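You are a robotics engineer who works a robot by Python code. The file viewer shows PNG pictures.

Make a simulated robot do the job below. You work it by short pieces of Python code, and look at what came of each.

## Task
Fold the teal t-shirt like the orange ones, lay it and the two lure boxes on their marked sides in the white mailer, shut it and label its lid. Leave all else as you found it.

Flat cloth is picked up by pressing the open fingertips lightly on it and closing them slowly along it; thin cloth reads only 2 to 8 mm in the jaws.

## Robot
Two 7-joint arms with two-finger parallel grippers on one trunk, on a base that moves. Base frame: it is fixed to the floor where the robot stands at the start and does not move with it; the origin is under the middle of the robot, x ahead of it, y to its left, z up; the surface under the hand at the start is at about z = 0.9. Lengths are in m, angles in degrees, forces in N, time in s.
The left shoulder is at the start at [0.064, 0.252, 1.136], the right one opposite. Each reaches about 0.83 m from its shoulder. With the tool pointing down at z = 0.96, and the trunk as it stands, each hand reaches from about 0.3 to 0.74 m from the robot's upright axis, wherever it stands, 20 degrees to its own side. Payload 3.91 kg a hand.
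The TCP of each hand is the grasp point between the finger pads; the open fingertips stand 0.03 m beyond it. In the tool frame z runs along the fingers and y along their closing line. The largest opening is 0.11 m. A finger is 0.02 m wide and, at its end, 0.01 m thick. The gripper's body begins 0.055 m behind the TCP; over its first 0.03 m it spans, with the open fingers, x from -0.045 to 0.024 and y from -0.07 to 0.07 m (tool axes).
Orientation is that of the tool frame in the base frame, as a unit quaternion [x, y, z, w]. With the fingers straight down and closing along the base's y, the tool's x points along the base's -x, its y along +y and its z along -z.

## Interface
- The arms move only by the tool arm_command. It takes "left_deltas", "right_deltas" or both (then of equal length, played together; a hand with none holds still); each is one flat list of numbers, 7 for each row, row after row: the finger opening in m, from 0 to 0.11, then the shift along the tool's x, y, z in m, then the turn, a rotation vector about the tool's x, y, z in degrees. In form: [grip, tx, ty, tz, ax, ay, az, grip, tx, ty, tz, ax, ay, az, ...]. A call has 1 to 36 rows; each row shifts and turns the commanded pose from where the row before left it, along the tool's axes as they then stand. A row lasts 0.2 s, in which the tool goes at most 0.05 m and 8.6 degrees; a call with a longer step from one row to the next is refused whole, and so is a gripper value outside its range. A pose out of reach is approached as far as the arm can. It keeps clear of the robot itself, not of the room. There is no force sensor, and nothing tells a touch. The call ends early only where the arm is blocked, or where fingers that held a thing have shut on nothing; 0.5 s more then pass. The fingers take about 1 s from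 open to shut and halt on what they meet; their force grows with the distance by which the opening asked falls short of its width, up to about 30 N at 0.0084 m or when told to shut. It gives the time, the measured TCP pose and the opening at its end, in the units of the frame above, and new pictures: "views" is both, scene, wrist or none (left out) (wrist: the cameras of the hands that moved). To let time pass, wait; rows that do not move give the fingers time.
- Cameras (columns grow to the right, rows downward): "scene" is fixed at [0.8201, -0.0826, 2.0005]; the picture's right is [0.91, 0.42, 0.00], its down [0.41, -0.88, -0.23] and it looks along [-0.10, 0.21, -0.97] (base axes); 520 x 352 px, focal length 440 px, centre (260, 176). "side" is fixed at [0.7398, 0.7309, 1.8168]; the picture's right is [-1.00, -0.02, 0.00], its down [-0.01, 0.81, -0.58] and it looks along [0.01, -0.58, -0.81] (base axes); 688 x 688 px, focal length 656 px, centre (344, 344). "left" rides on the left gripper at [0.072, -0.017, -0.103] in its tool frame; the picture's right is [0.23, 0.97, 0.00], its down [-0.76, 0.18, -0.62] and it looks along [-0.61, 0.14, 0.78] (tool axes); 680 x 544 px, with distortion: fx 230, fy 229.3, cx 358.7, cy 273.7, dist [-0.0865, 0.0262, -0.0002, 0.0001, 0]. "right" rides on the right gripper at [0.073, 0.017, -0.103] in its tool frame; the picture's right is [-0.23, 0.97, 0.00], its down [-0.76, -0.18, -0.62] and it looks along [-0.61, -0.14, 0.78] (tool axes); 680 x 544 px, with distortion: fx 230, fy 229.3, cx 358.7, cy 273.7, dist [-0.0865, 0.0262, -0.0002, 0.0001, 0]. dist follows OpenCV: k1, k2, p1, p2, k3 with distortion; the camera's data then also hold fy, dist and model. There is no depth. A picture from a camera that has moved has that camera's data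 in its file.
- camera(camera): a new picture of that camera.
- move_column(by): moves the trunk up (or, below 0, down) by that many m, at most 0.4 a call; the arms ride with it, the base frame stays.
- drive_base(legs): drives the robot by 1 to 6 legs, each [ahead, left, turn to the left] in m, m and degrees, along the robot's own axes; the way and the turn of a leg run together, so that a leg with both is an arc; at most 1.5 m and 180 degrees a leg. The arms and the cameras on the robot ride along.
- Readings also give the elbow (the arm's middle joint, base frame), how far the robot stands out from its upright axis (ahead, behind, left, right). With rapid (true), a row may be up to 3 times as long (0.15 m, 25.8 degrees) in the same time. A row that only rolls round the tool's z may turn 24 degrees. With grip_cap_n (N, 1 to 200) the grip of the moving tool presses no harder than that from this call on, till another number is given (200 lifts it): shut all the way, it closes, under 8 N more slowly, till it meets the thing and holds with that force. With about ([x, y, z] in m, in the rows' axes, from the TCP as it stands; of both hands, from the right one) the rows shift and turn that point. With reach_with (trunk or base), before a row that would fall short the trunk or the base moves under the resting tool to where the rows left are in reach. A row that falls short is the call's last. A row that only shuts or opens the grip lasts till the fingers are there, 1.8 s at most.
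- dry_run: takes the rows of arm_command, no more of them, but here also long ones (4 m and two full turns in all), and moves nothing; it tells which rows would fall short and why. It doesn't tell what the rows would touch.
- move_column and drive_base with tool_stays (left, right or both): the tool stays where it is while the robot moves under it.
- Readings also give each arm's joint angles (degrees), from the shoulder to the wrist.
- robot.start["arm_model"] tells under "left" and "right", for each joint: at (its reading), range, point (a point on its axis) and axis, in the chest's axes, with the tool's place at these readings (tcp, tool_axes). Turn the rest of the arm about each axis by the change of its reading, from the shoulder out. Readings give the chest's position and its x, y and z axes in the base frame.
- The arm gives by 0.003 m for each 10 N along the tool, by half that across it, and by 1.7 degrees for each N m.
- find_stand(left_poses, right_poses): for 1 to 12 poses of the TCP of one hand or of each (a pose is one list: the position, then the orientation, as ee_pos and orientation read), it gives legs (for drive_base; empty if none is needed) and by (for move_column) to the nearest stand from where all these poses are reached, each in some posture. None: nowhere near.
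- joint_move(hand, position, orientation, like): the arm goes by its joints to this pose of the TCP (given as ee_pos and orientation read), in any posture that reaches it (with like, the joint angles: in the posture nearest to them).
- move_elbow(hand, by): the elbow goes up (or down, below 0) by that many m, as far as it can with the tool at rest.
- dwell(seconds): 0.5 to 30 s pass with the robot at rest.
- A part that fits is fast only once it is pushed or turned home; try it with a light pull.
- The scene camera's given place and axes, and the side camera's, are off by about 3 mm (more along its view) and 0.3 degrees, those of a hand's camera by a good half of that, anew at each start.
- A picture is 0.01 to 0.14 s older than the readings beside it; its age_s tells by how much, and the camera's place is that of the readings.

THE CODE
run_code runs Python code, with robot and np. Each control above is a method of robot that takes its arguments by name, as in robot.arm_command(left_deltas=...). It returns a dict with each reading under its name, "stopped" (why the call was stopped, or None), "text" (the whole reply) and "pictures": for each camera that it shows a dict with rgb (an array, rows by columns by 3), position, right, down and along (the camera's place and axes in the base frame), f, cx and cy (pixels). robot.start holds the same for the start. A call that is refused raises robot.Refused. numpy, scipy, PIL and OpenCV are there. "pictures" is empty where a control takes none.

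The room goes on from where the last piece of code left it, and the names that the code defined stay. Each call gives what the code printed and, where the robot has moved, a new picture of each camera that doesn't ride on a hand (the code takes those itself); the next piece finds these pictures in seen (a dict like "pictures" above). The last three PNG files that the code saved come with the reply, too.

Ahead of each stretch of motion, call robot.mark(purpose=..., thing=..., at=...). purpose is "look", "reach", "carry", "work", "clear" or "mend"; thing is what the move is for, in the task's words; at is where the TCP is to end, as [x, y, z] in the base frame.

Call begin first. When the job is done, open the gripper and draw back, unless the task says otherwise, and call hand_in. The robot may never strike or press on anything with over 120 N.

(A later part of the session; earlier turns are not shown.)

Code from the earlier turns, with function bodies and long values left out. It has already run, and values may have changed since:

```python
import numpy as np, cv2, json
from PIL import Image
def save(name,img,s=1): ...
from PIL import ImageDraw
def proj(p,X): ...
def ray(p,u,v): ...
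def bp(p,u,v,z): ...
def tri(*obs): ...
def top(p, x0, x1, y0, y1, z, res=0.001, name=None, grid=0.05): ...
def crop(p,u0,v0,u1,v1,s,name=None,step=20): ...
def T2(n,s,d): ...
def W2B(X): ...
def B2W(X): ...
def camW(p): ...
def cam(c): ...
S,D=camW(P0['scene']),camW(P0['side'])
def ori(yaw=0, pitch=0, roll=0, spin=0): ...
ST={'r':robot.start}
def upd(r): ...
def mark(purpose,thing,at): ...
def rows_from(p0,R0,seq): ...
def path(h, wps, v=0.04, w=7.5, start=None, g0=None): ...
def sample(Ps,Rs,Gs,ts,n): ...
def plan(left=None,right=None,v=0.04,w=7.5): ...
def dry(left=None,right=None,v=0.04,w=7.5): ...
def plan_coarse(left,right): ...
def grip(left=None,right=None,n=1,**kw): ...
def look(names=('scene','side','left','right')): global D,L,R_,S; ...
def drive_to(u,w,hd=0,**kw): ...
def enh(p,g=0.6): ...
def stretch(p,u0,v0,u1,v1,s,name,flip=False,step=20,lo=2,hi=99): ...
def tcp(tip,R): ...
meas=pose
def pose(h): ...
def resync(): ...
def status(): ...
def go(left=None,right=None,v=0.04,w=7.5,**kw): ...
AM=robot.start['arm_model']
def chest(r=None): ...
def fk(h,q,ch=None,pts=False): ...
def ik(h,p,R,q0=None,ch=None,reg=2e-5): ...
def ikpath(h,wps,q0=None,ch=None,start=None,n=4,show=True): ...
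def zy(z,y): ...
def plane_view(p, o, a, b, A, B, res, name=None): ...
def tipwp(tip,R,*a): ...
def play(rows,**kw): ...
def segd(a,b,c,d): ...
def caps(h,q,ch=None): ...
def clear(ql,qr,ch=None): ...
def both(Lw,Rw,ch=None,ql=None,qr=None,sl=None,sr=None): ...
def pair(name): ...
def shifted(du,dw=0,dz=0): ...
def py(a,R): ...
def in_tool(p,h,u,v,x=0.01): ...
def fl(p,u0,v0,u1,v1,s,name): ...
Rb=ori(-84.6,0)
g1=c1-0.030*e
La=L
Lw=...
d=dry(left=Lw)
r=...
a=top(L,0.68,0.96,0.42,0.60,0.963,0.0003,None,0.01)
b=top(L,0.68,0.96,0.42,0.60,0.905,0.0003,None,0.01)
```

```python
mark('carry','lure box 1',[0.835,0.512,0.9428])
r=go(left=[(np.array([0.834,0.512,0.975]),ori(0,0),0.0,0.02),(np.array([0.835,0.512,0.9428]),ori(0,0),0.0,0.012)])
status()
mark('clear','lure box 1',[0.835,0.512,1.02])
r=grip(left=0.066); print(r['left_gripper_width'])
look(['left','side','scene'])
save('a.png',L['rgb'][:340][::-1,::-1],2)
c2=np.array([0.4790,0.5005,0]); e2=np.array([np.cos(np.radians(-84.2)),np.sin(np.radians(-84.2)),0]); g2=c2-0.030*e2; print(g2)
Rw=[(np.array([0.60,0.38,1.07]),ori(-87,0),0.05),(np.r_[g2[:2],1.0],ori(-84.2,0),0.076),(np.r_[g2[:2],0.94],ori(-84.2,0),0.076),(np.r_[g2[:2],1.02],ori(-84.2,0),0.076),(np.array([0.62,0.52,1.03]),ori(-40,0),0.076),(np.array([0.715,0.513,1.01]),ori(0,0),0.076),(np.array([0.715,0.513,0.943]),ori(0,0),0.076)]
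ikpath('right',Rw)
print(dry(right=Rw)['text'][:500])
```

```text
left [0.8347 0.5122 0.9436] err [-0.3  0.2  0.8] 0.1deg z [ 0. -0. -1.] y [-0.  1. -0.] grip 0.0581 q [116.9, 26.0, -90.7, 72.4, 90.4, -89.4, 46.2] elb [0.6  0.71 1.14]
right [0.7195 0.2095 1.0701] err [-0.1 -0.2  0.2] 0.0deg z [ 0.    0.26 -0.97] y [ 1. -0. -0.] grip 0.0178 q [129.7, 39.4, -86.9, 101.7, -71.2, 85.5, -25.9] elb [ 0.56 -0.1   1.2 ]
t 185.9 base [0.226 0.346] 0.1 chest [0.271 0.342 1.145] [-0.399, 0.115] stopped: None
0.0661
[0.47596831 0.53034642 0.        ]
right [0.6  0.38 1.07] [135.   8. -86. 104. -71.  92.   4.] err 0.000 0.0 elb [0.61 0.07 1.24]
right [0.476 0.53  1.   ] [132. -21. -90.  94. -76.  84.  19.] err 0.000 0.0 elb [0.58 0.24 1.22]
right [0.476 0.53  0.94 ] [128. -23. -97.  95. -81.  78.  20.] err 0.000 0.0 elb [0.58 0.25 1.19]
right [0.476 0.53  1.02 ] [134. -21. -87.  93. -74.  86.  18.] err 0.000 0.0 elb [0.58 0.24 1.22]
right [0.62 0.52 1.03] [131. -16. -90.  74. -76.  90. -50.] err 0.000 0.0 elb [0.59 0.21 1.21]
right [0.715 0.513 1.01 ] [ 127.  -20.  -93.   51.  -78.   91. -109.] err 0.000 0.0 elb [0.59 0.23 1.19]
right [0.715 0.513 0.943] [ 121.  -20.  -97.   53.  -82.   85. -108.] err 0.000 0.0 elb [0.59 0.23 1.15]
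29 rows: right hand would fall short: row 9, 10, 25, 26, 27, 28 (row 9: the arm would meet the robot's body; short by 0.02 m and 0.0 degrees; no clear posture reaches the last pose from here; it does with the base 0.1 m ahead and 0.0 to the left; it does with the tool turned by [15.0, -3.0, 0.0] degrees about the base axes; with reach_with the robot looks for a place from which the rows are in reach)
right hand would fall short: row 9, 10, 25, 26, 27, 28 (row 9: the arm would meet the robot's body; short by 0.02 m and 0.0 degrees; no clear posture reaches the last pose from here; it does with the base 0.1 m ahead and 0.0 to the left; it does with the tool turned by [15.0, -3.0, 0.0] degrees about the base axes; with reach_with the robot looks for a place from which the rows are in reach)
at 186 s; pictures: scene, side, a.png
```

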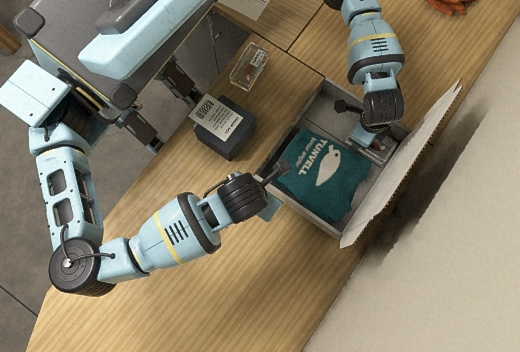

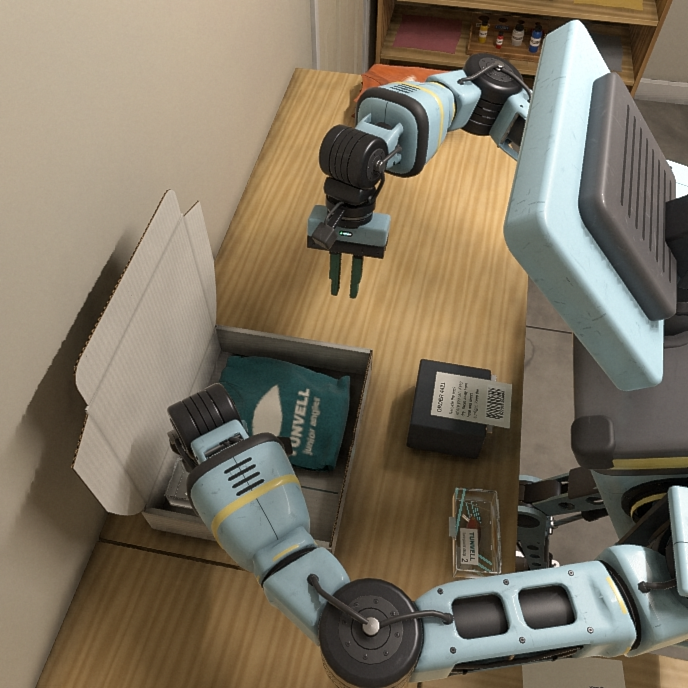

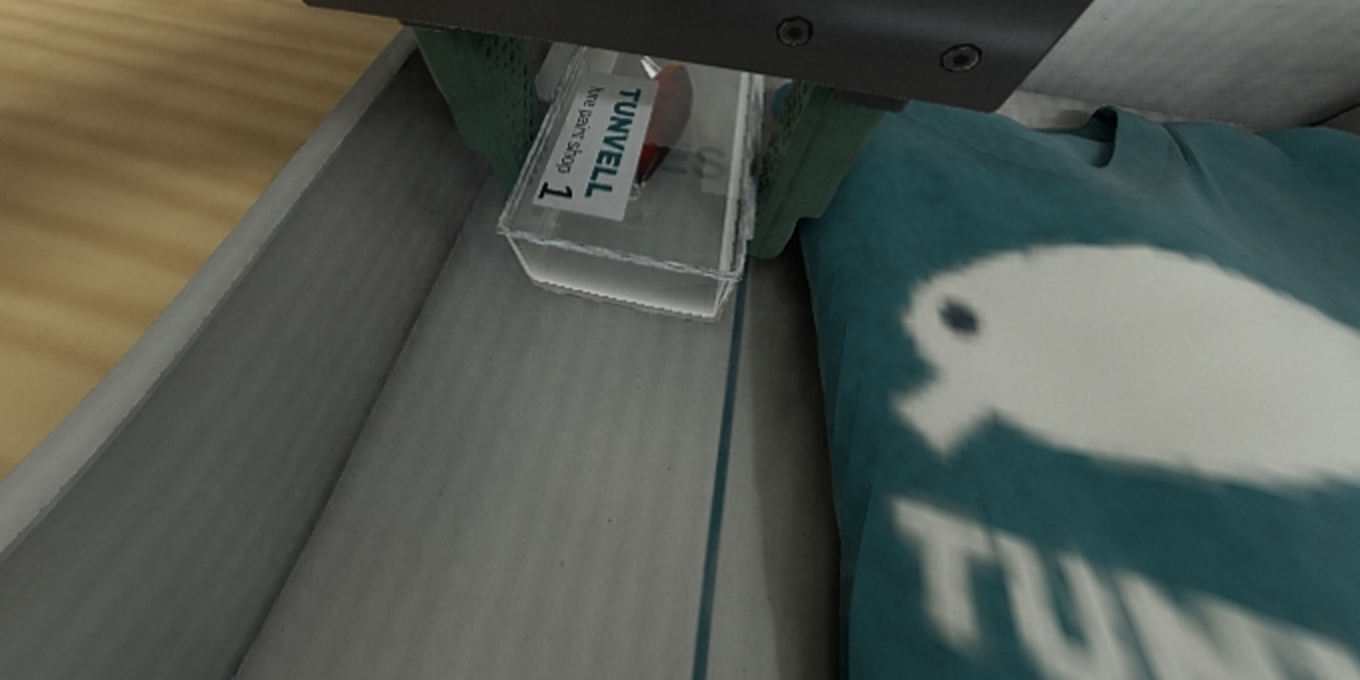

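```python
Rb2=ori(-84.2,0)
mark('reach','lure box 2',[g2[0],g2[1],0.94])
Lw=[(np.array([0.833,0.512,0.985]),ori(0,0),0.066,0.025),(np.array([0.80,0.513,1.025]),ori(-8,0),0.068,0.035),(np.array([0.68,0.522,1.035]),ori(-48,0),0.076,0.04),(np.array([g2[0]+0.09,g2[1],1.01]),Rb2,0.076,0.035)]
ikpath('left',Lw)
d=dry(left=Lw)
if 'every row' in d['text']:
    r=go(left=Lw,w=8)
    r=drive_to(0.136,0.346,0); resync(); status()
    r=go(left=[(np.r_[g2[:2],0.978],Rb2,0.076,0.02)]); status()
    look(['left','side','scene'])
    top(L,0.40,0.58,0.41,0.59,0.937,0.0002,'a.png',0.01)
    top(D,0.64,0.98,0.40,0.64,0.94,0.0004,'b.png',0.02)
    print(L['position'])
```

```text
left [0.833 0.512 0.985] [120.  26. -89.  73.  92. -93.  46.] err 0.000 0.0 elb [0.6  0.71 1.16]
left [0.8   0.513 1.025] [124.  30. -87.  82.  95. -97.  44.] err 0.000 0.0 elb [0.59 0.73 1.17]
left [0.68  0.522 1.035] [125.  43. -84. 112. 100. -98.  22.] err 0.000 0.0 elb [0.55 0.8  1.18]
left [0.566 0.53  1.01 ] [124.  51. -84. 137. 102. -95.   2.] err 0.000 0.0 elb [0.52 0.83 1.17]
14 rows: every row is in reach
left [0.4765 0.5299 1.0109] err [0. 0. 0.] 0.0deg z [ 0. -0. -1.] y [0.99 0.1  0.  ] grip 0.0741 q [122.0, 50.9, -81.3, 137.0, 101.5, -96.1, 2.8] elb [0.43 0.83 1.16]
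right [0.6296 0.2086 1.0707] err [0. 0. 0.] 0.0deg z [ 0.    0.26 -0.97] y [ 1. -0. -0.] grip 0.0178 q [129.8, 39.4, -86.9, 101.7, -71.2, 85.5, -25.9] elb [ 0.47 -0.1   1.2 ]
t 190.9 base [0.137 0.342] -0.1 chest [0.182 0.341 1.145] [-0.4, 0.115] stopped: None
left [0.4767 0.5303 0.978 ] err [ 0.7 -0.   0. ] 0.1deg z [ 0.  0. -1.] y [0.99 0.1  0.  ] grip 0.0741 q [117.8, 51.3, -83.9, 138.2, 95.5, -94.1, 3.0] elb [0.43 0.83 1.14]
right [0.6306 0.2089 1.07  ] err [ 1.   0.3 -0.7] 0.0deg z [ 0.    0.26 -0.97] y [ 1. -0. -0.] grip 0.0178 q [129.8, 39.4, -86.9, 101.7, -71.2, 85.5, -25.9] elb [ 0.47 -0.1   1.2 ]
t 191.7 base [0.137 0.342] -0.1 chest [0.182 0.341 1.145] [-0.4, 0.115] stopped: None
[0.45281775 0.60157018 1.0815    ]
at 192 s; pictures: scene, side, a.png, b.png
```

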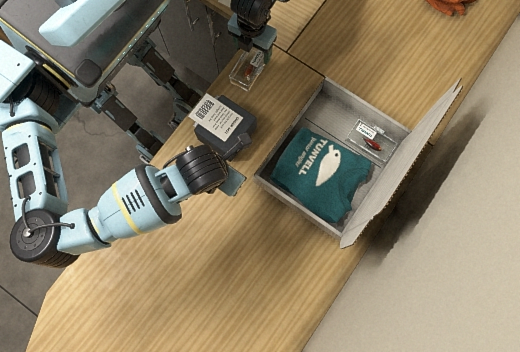

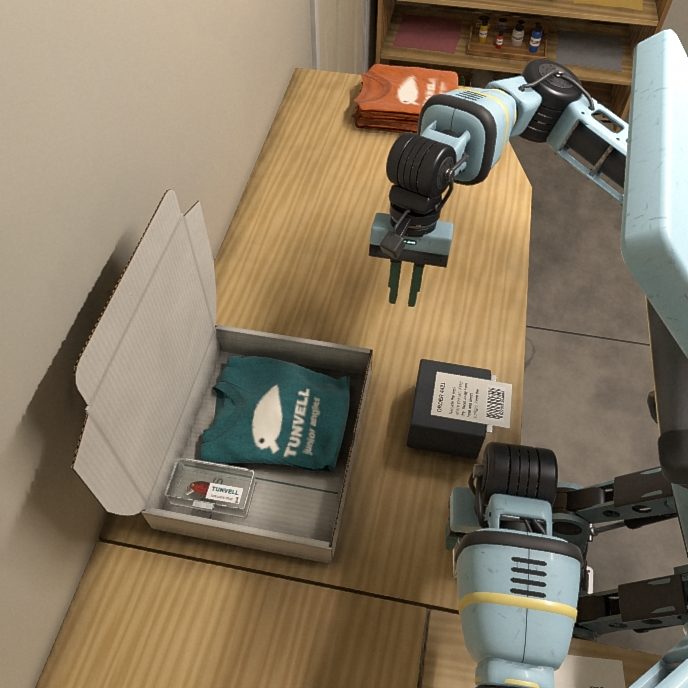

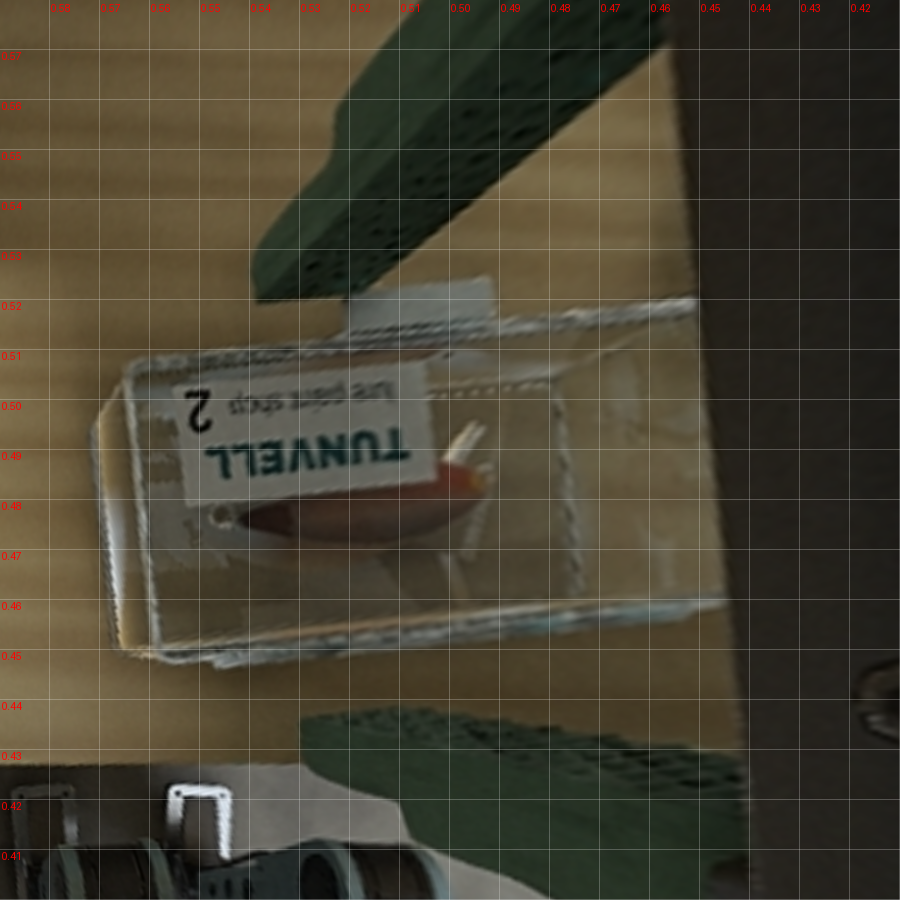

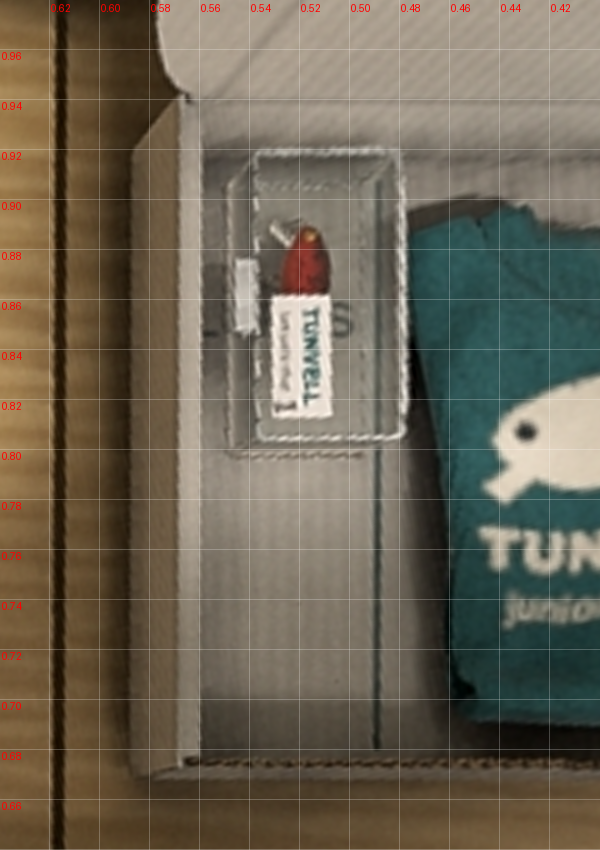

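```python
g2=np.array([0.480,0.5317,0])
r=go(left=[(np.r_[g2[:2],0.965],Rb2,0.074,0.015),(np.r_[g2[:2],0.940],Rb2,0.072,0.02)])
r=grip(left=0.0,n=1,grip_cap_n=18); print(r['left_gripper_width'],r['time_s'])
r=robot.dwell(seconds=0.5); print(r['left_gripper_width'],r['time_s'])
if 0.055<r['left_gripper_width']<0.061:
    mark('carry','lure box 2',[0.7147,0.512,0.943])
    Lw=[(np.r_[g2[:2],0.955],Rb2,0.0,0.008),(np.array([0.487,0.530,1.005]),ori(-80,0),0.0,0.022),
    (np.array([0.56,0.523,1.035]),ori(-45,0),0.0,0.03),
    (np.array([0.67,0.514,1.03]),ori(-6,0),0.0,0.03),
    (np.array([0.712,0.512,1.005]),ori(0,0),0.0,0.02)]
    d=dry(left=Lw)
    if 'every row' in d['text']:
        r=go(left=Lw,w=8); status()
        look(['left','side','scene'])
        save('a.png',L['rgb'][:340][::-1,::-1],2)
        a=top(L,0.62,0.90,0.42,0.60,0.968,0.0003,None,0.01);b=top(L,0.62,0.90,0.42,0.60,0.94,0.0003,None,0.01)
        Image.fromarray(np.hstack([np.array(a),np.array(b)])).save('b.png'); print(L['position'])
        a=top(S,0.64,0.98,0.40,0.64,0.963,0.0004,None,0.02);b=top(D,0.64,0.98,0.40,0.64,0.963,0.0004,None,0.02)
        Image.fromarray(np.hstack([np.array(a),np.array(b)])).save('c.png')
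```

```text
0.0579 193.8
0.0579 194.3
17 rows: every row is in reach
left [0.7129 0.5126 1.0043] err [ 0.9  0.6 -0.7] 0.3deg z [-0. -0. -1.] y [-0.  1. -0.] grip 0.0579 q [122.0, 30.1, -88.1, 81.8, 94.1, -95.2, 52.0] elb [0.5  0.73 1.16]
right [0.6304 0.209  1.0701] err [ 0.7  0.4 -0.6] 0.0deg z [ 0.    0.26 -0.97] y [ 1. -0. -0.] grip 0.0178 q [129.7, 39.4, -86.9, 101.7, -71.2, 85.5, -25.9] elb [ 0.47 -0.1   1.2 ]
t 198.2 base [0.137 0.342] -0.1 chest [0.182 0.342 1.146] [-0.4, 0.115] stopped: None
[0.64159187 0.49614888 1.1085    ]
at 198 s; pictures: scene, side, a.png, b.png, c.png
```

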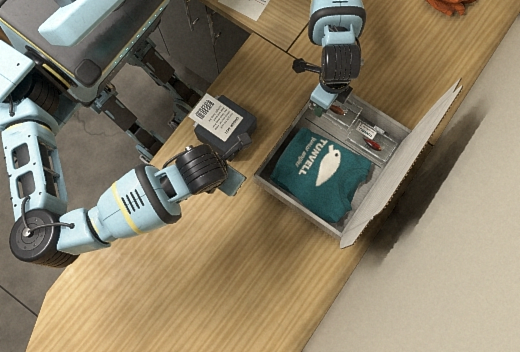

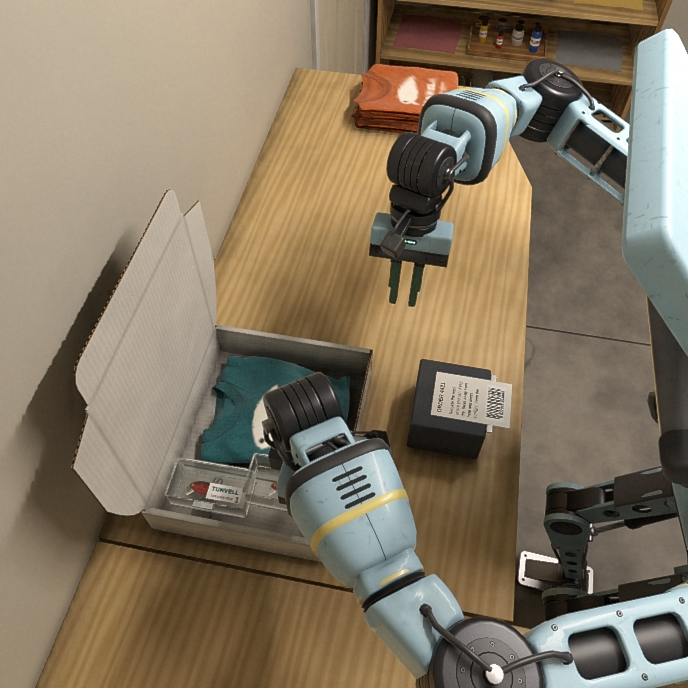

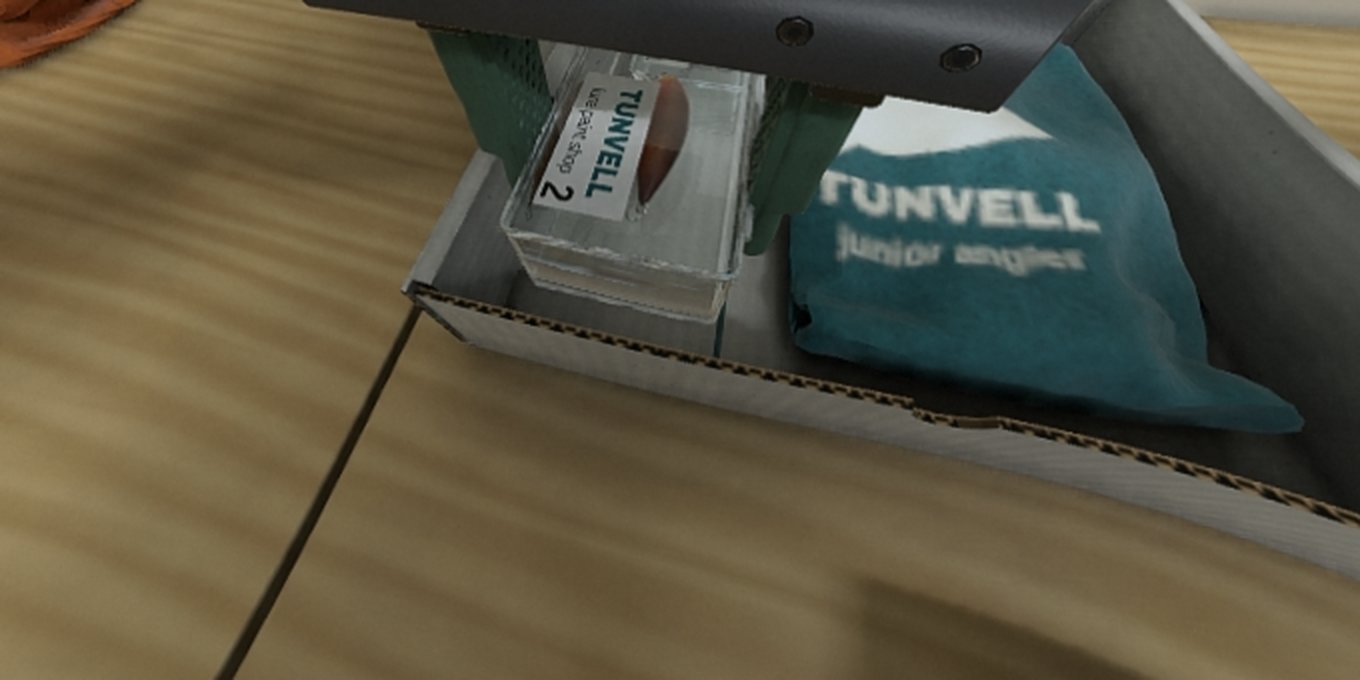

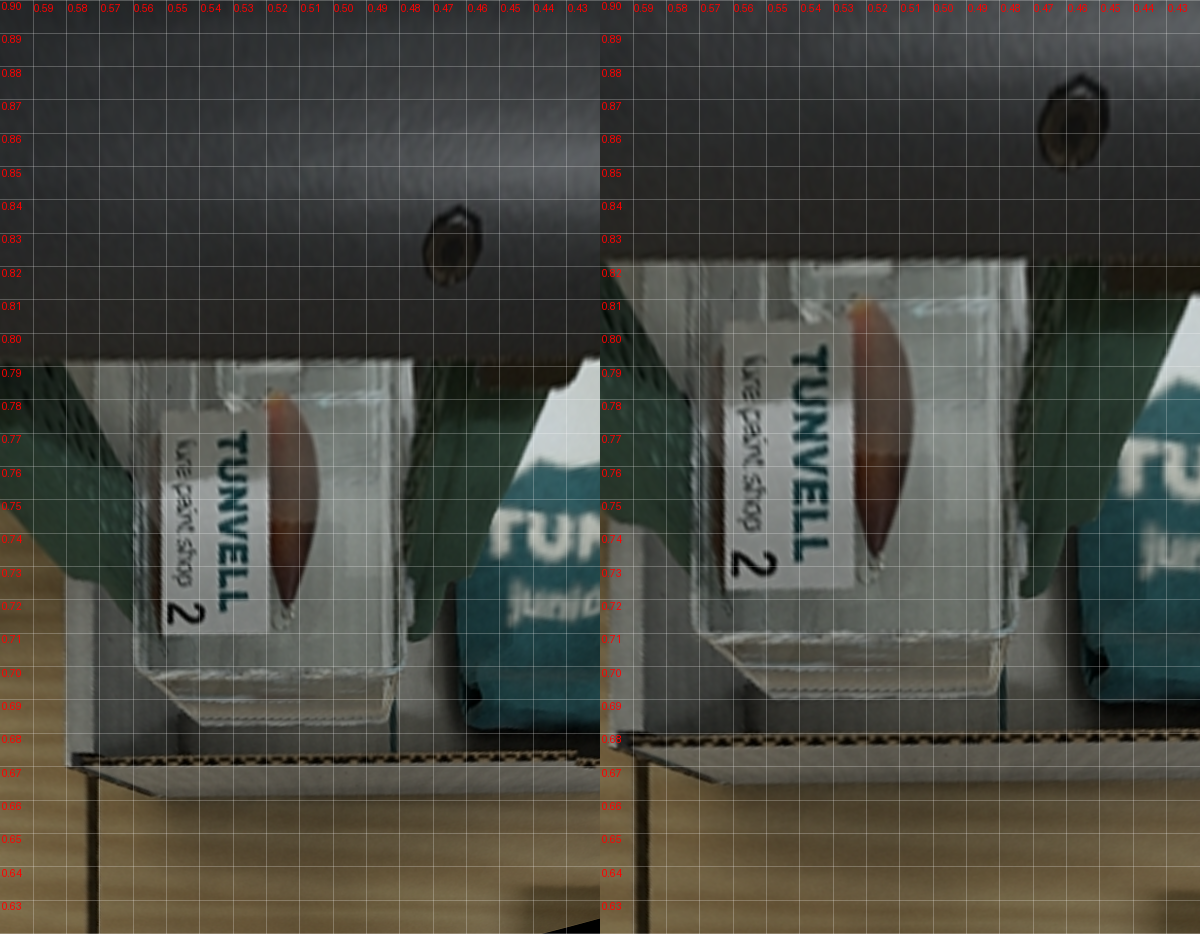

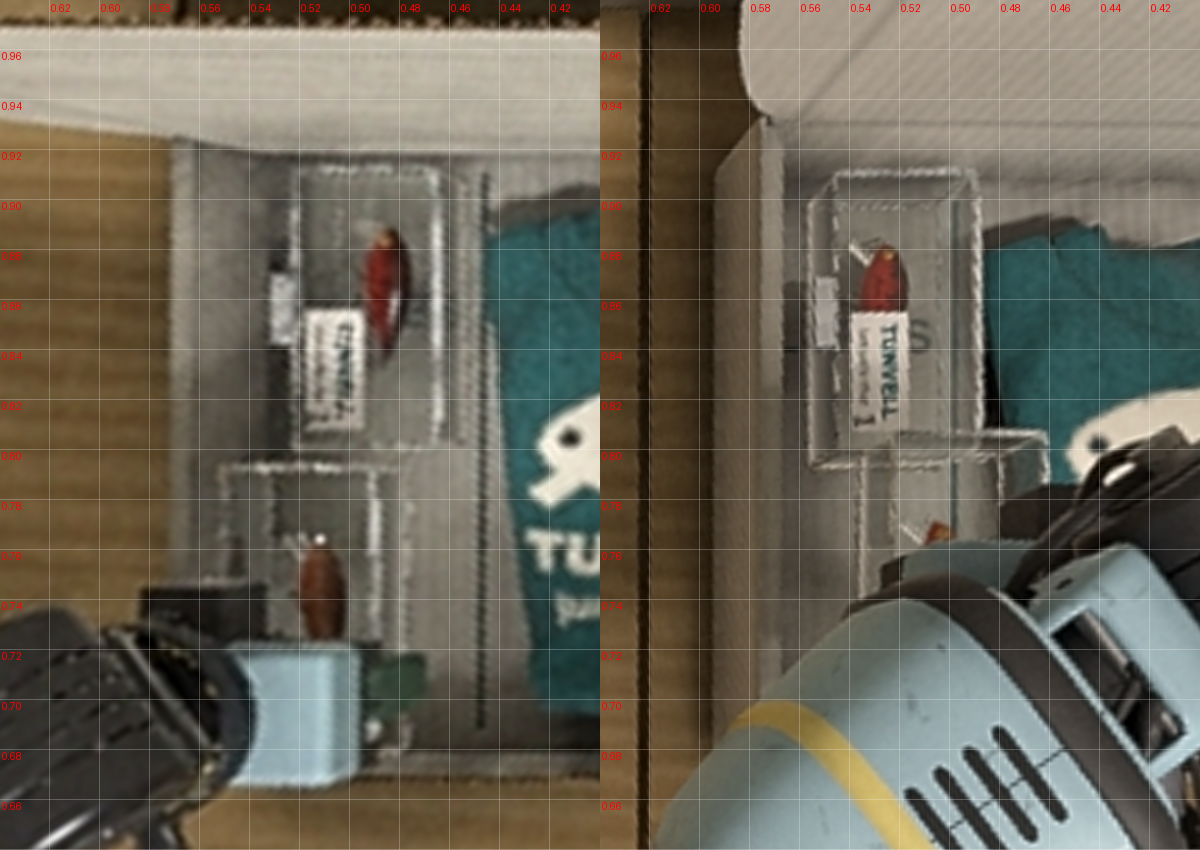

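```python
r=go(left=[(np.array([0.7148,0.512,0.975]),ori(0,0),0.0,0.02),(np.array([0.7148,0.512,0.9433]),ori(0,0),0.0,0.012)])
status()
mark('clear','lure box 2',[0.70,0.515,1.05])
r=grip(left=0.066); print(r['left_gripper_width'])
r=go(left=[(np.array([0.7148,0.512,0.99]),ori(0,0),0.066,0.025),(np.array([0.70,0.515,1.05]),ori(0,10),0.066,0.04)])
look(['left','side','scene','right'])
save('a.png',L['rgb'][::-1,::-1],1.6)
crop(D,60,170,400,580,2.6,'b.png',20)
crop(S,230,50,490,270,4,'c.png',20)
```

```text
left [0.7155 0.5119 0.9435] err [ 0.7 -0.1  0.2] 0.3deg z [-0. -0. -1.] y [-0.  1. -0.] grip 0.0579 q [116.6, 30.1, -90.7, 81.8, 90.3, -89.5, 51.9] elb [0.5  0.73 1.14]
right [0.6304 0.2088 1.07  ] err [ 0.8  0.2 -0.7] 0.0deg z [ 0.    0.26 -0.97] y [ 1. -0. -0.] grip 0.0178 q [129.5, 39.4, -87.0, 101.7, -71.3, 85.3, -26.0] elb [ 0.47 -0.1   1.2 ]
t 199.4 base [0.137 0.342] -0.1 chest [0.182 0.342 1.147] [-0.4, 0.115] stopped: None
0.0659
at 201 s; pictures: scene, side, a.png, b.png, c.png
```

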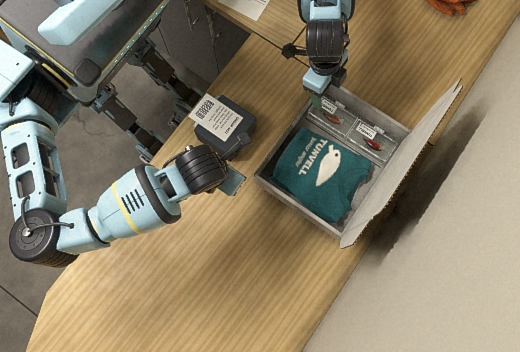

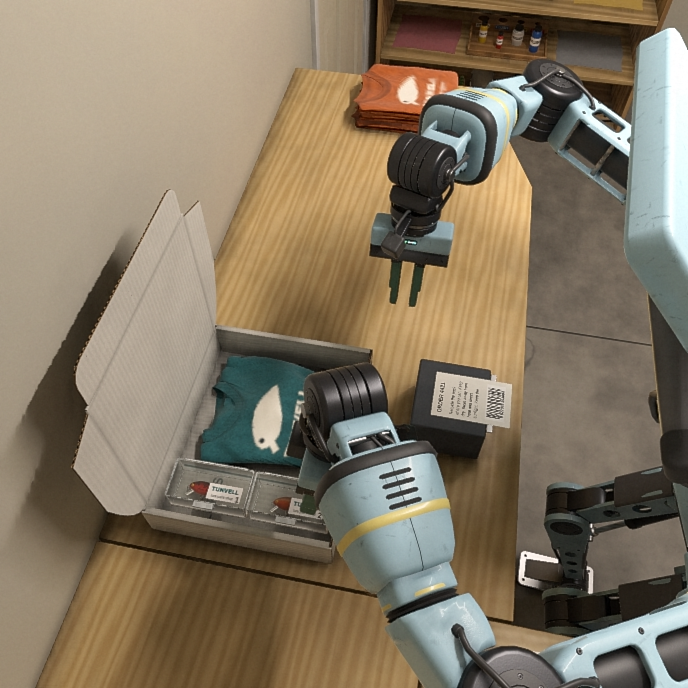

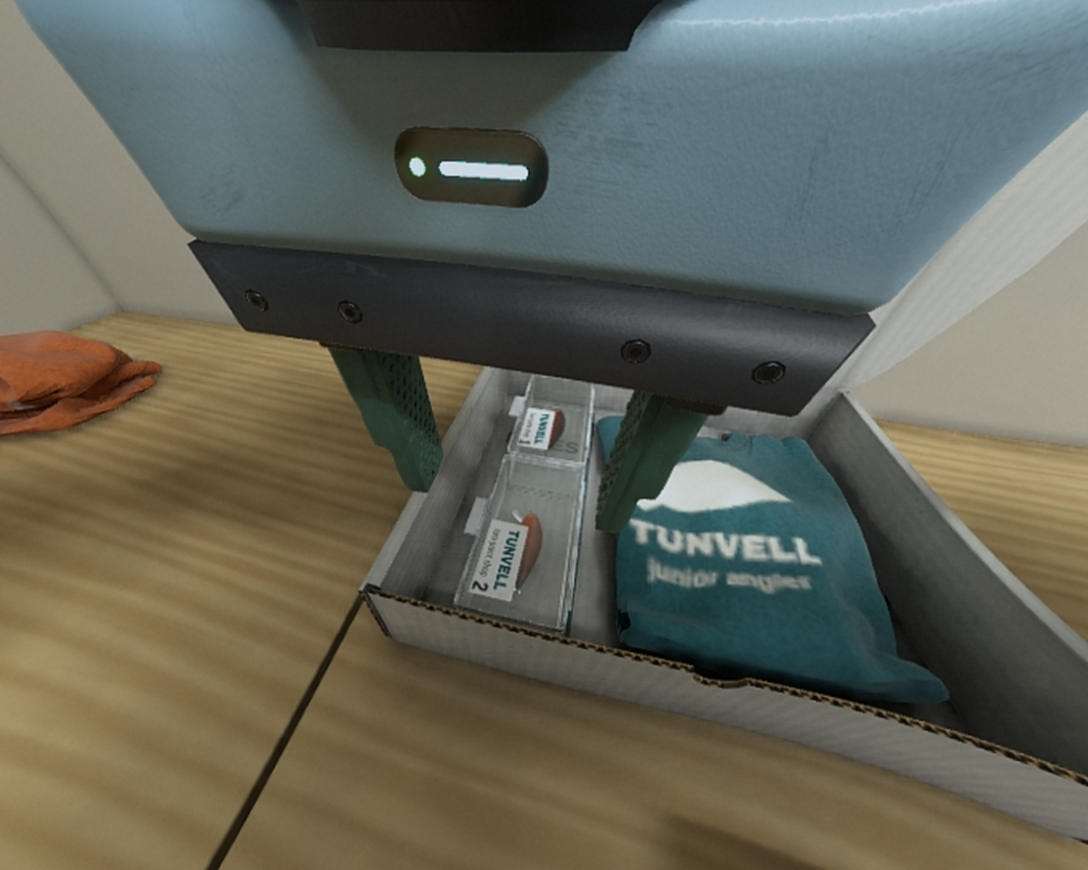

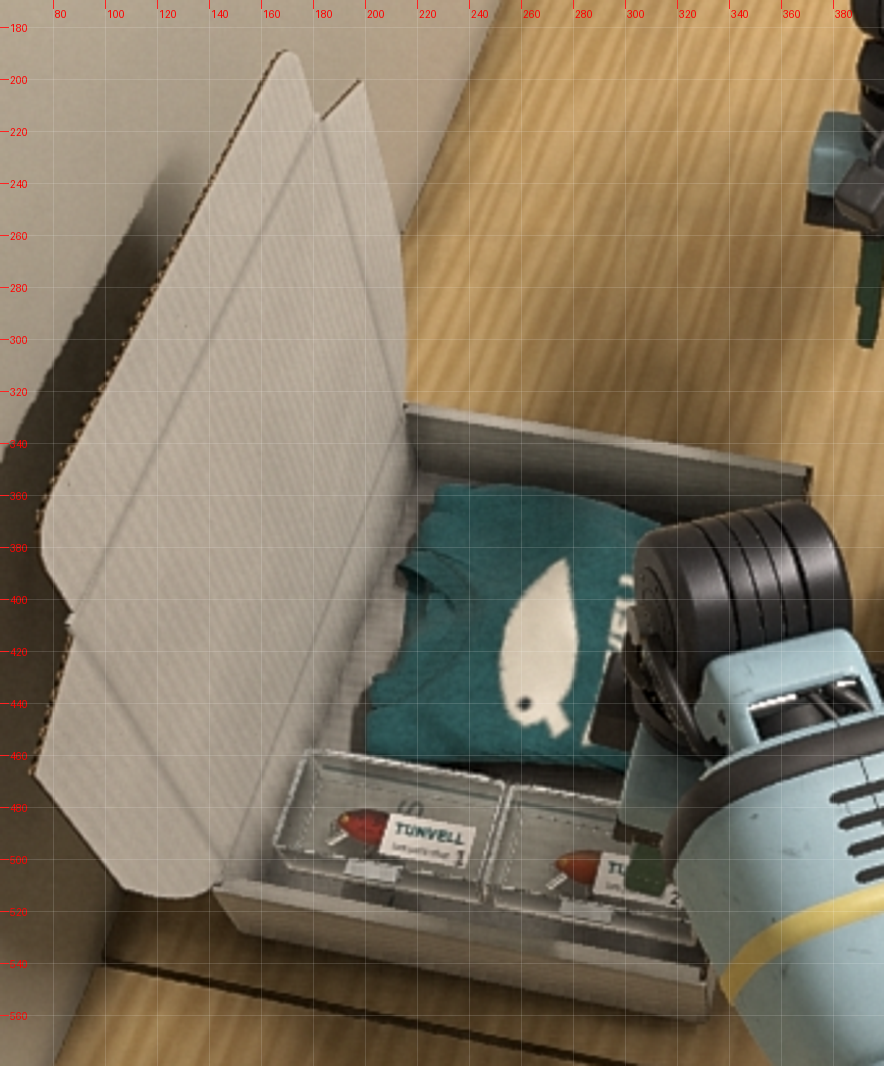

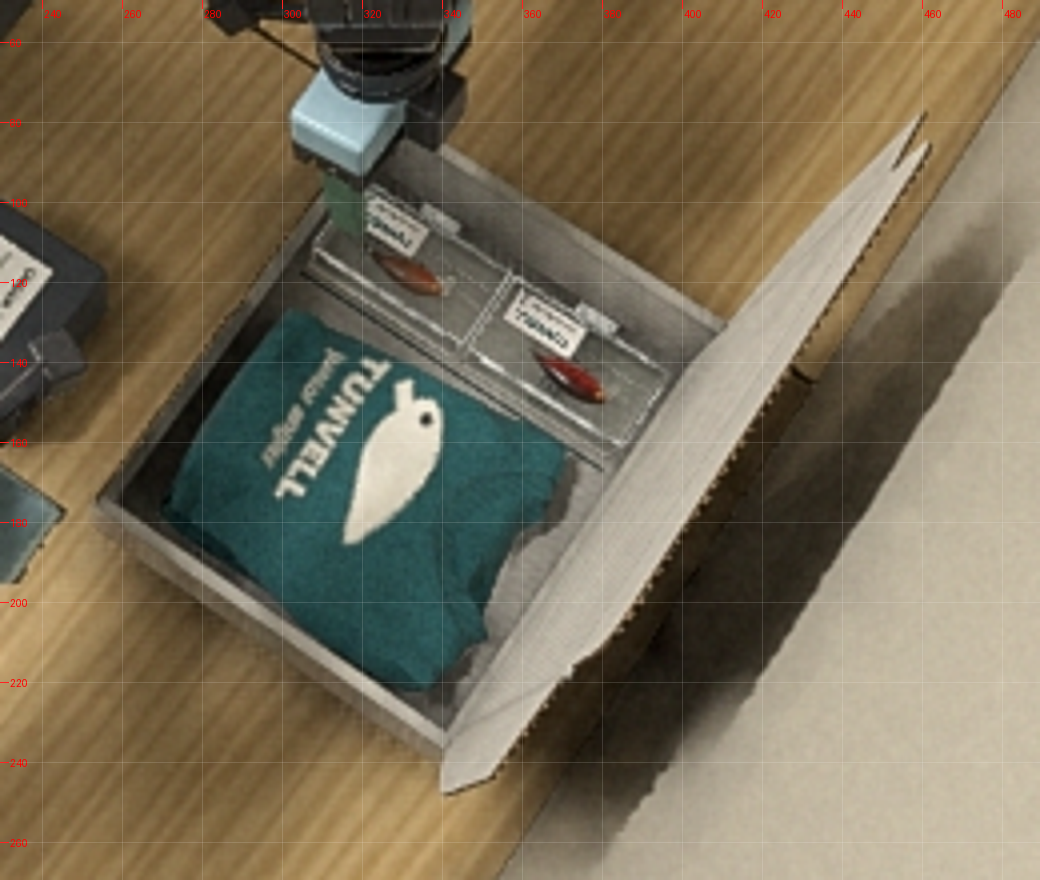

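```python
def cs(x,y): return (S,230+x/4-0.5,50+y/4-0.5)
def cd(x,y): return (D,60+x/2.6-0.5,170+y/2.6-0.5)
pts={'Rdust tip':(cs(443,795),cd(360,80)),'Rdust corner':(cs(495,778),cd(360,80)),'R lid top':(cs(572,672),cd(320,120)),'Ldust tip':(cs(924,113),cd(35,773)),'L lid top':(cs(893,168),cd(72,633)),'R hinge':(cs(446,745),cd(405,405)),'L hinge':(cs(724,325),cd(222,882))}
for k,v in pts.items(): print(k,tri(*v))
ws=np.arange(0.66,0.16,-0.0005); zs=np.arange(1.31,0.89,-0.0005)
WW,ZZ=np.meshgrid(ws,zs)
uv=proj(D,np.stack([np.full(WW.size,0.931),WW.ravel(),ZZ.ravel()],-1)).reshape(*WW.shape,2).astype(np.float32)
I=Image.fromarray(cv2.remap(D['rgb'],uv[...,0],uv[...,1],cv2.INTER_CUBIC)); dd=ImageDraw.Draw(I,'RGBA')
for z in np.arange(0.90,1.31,0.02): y=(1.31-z)/0.0005; dd.line([(0,y),(I.width,y)],fill=(255,255,255,50)); dd.text((2,y),'%.2f'%z,fill=(255,0,0))
for w_ in np.arange(0.18,0.66,0.02): x=(0.66-w_)/0.0005; dd.line([(x,0),(x,I.height)],fill=(255,255,255,50)); dd.text((x,2),'%.2f'%w_,fill=(255,0,0))
I.save('a.png')
for h in('left','right'): print(h,AM[h]['range'])
```

```text
Rdust tip (array([0.9236, 0.1956, 1.1819]), [7.1, 9.3])
Rdust corner (array([0.9277, 0.2099, 1.194 ]), [1.3, 1.7])
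R lid top (array([0.9272, 0.2651, 1.2166]), [0.8, 1.1])
Ldust tip (array([0.9299, 0.6143, 1.1884]), [1.7, 3.2])
L lid top (array([0.9283, 0.5634, 1.2133]), [1.7, 3.0])
R hinge (array([0.9254, 0.2526, 0.9641]), [2.0, 2.8])
L hinge (array([0.9265, 0.5701, 0.9639]), [1.4, 2.5])
left [[-66.0, 170.0], [-23.0, 147.0], [-147.0, 147.0], [2.0, 144.0], [-164.0, 164.0], [-115.0, 115.0], [-172.0, 172.0]]
right [[-66.0, 170.0], [-23.0, 147.0], [-147.0, 147.0], [2.0, 144.0], [-164.0, 164.0], [-115.0, 115.0], [-172.0, 172.0]]
at 201 s; pictures: a.png
```

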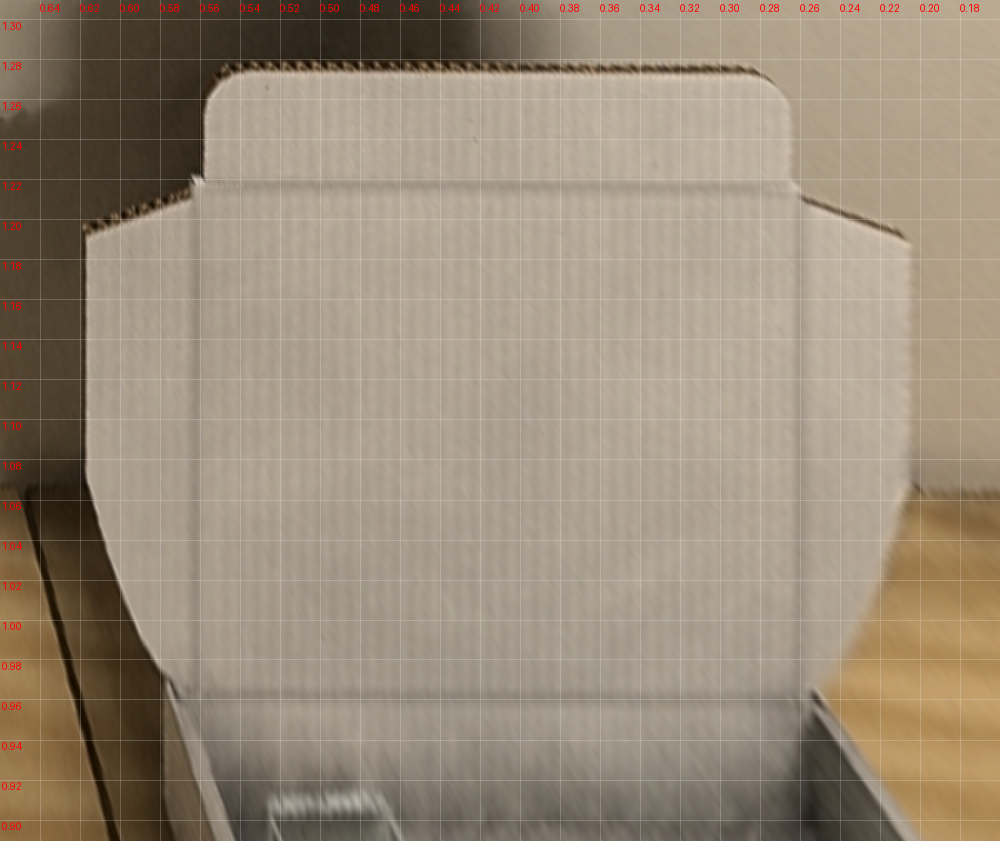

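```python
LID=dict(u=0.931,z=0.963,w=0.415,half=0.151,s=0.254)
def lidax(al):
    a=np.radians(al); return np.array([-np.cos(a),0,np.sin(a)]),np.array([-np.sin(a),0,-np.cos(a)])
def front_fork(th,g,psi,al=90,w=0.45,a=0.015,back=0.0):
    # th: tool pitch, psi: flap angle; near (inner) fingertip lies on the flap's inner face a from the crease
    es,n=lidax(al); C=np.array([LID['u'],w,LID['z']])+LID['s']*es
    p_=np.radians(psi); f=es*np.cos(p_)+n*np.sin(p_); m=-es*np.sin(p_)+n*np.cos(p_)
    R=ori(0,th,0,-90); t=R[:,2]; y=np.array([np.cos(np.radians(th)),0,np.sin(np.radians(th))])
    N=C+a*f+0.003*m
    return (N-(0.03+back)*t+g/2*y,R,g)
A0=front_fork(55,0.054,0,back=0.055); A1=front_fork(55,0.054,0,back=0.003)
Lw=[(np.array([0.745,0.49,1.19]),ori(0,35,0,-45),0.06),A0,A1,front_fork(62,0.02,38),front_fork(75,0.007,68),front_fork(95,0.007,90),front_fork(120,0.007,115)]
for x in Lw: print(x[0].round(3))
q=ikpath('left',Lw); print(clear(q,np.array(ST['r']['right_joint angles'])))
d=dry(left=Lw)
```

```text
[0.745 0.49  1.19 ]
[0.874 0.45  1.303]
[0.916 0.45  1.273]
[0.898 0.45  1.25 ]
[0.888 0.45  1.231]
[0.886 0.45  1.215]
[0.891 0.45  1.196]
left [0.745 0.49  1.19 ] [137.  31. -82.  90.  77. -90.  14.] err 0.000 0.0 elb [0.48 0.74 1.24]
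left [0.874 0.45  1.303] [141.  10. -82.  51.  65. -73. -48.] err 0.000 0.0 elb [0.5  0.62 1.28]
left [0.916 0.45  1.273] [138.   3. -83.  35.  66. -66. -55.] err 0.000 0.0 elb [0.51 0.58 1.26]
left [0.898 0.45  1.25 ] [135.  14. -85.  60.  55. -64. -38.] err 0.000 0.0 elb [0.51 0.65 1.24]
left [0.888 0.45  1.231] [132.  21. -89.  75.  36. -61. -21.] err 0.000 0.0 elb [0.51 0.68 1.22]
left [0.886 0.45  1.215] [126.  23. -94.  83.   4. -59.   2.] err 0.000 0.0 elb [0.51 0.7  1.19]
left [0.891 0.45  1.196] [ 119.   20. -101.   74.  -34.  -65.   28.] err 0.000 0.0 elb [0.52 0.68 1.15]
0.15218182398925226
24 rows: every row is in reach
at 201 s; pictures: scene, side
```

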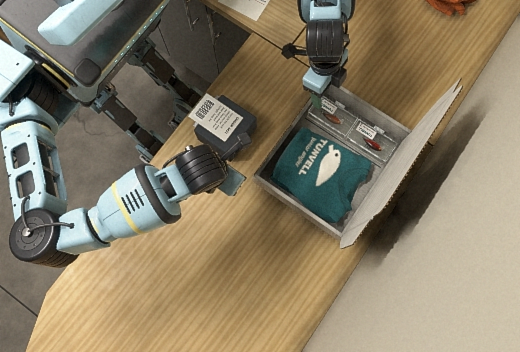

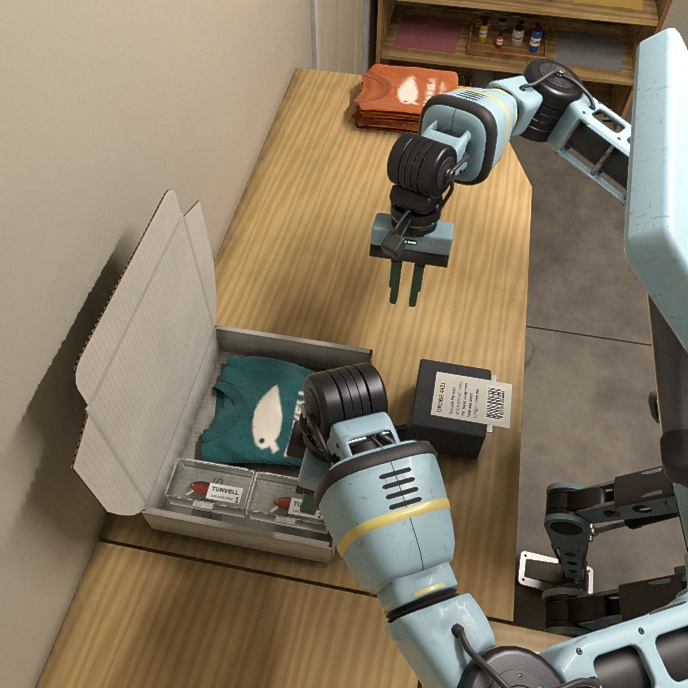

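```python
A0=front_fork(57,0.056,0,back=0.04)
mark('reach','front flap of the mailer',front_fork(57,0.056,0)[0])
r=go(left=[(np.array([0.745,0.49,1.19]),ori(0,35,0,-45),0.06),A0],v=0.045,w=8,grip_cap_n=25); status()
look(['left','side','scene'])
def overlay(p,pts,name,s=2,box=None,lines=False):
    im=p['rgb']; x0,y0,x1,y1=box or (0,0,im.shape[1],im.shape[0])
    I=Image.fromarray(im[y0:y1,x0:x1]).resize((int((x1-x0)*s),int((y1-y0)*s)),Image.BICUBIC); dd=ImageDraw.Draw(I)
    for P in pts:
        P=np.array(P,float).reshape(-1,3); ok=((P-p['position'])@p['along'])>0.35*np.linalg.norm(P-p['position'],axis=1)
        for (x,y) in (proj(p,P)[ok]-[x0,y0]+0.5)*s: dd.ellipse([x-1.2,y-1.2,x+1.2,y+1.2],fill=(255,0,0))
    if name: I.save(name)
    return I
def seg(a,b,n=30): return np.linspace(a,b,n)
def lidpts(al=90,psi=0,pl=0,pr=0):
    es,n=lidax(al); H=np.array([LID['u'],LID['w'],LID['z']]); W=np.array([0,1.,0]); h=LID['half']; s=LID['s']; out=[]
    out+=[seg(H-h*W,H+h*W),seg(H-h*W+s*es,H+h*W+s*es)]
    f=es*np.cos(np.radians(psi))+n*np.sin(np.radians(psi))
    out+=[seg(H-(h-0.022)*W+s*es+0.058*f,H+(h-0.022)*W+s*es+0.058*f)]
    for sg,ph in((1,pl),(-1,pr)):
        out+=[seg(H+sg*h*W,H+sg*h*W+s*es),seg(H+sg*(h-.004)*W+s*es,H+sg*(h-.004)*W+s*es+0.04*f,6)]
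        fd=sg*W*np.cos(np.radians(ph))+n*np.sin(np.radians(ph))
        prof=[(0.0,0.006),(0.018,0.02),(0.038,0.031),(0.058,0.04),(0.08,0.047),(0.11,0.055),(0.23,0.055),(0.25,0)]
        for (a,b),(c,d) in zip(prof[:-1],prof[1:]): out+=[seg(H+sg*h*W+a*es+b*fd,H+sg*h*W+c*es+d*fd,max(2,int(np.hypot(c-a,d-b)/0.008)))]
    return out
def fingerpts(h,g=None):
    p,R=meas(h); g=ST['r'][h+'_gripper_width'] if g is None else g
    return [[p+R@[x,y*g/2,0.03] for x in(-.01,0,.01) for y in(-1,1)]]
overlay(L,lidpts()+fingerpts('left'),'a.png',1.6)
overlay(D,lidpts()+fingerpts('left'),'b.png',2.6,(40,170,400,580))
```

```text
left [0.885  0.4507 1.2934] err [ 0.4  0.7 -0.2] 0.2deg z [ 0.84 -0.   -0.54] y [ 0.54 -0.    0.84] grip 0.057 q [142.5, 10.8, -88.1, 51.0, 67.7, -67.8, -46.1] elb [0.5  0.63 1.28]
right [0.6306 0.2087 1.07  ] err [ 1.   0.1 -0.7] 0.0deg z [ 0.    0.26 -0.97] y [ 1. -0. -0.] grip 0.0178 q [129.8, 39.4, -86.8, 101.7, -71.2, 85.6, -25.9] elb [ 0.47 -0.1   1.2 ]
t 204.3 base [0.137 0.342] -0.1 chest [0.183 0.341 1.145] [-0.4, 0.115] stopped: None
at 204 s; pictures: scene, side, a.png, b.png
```

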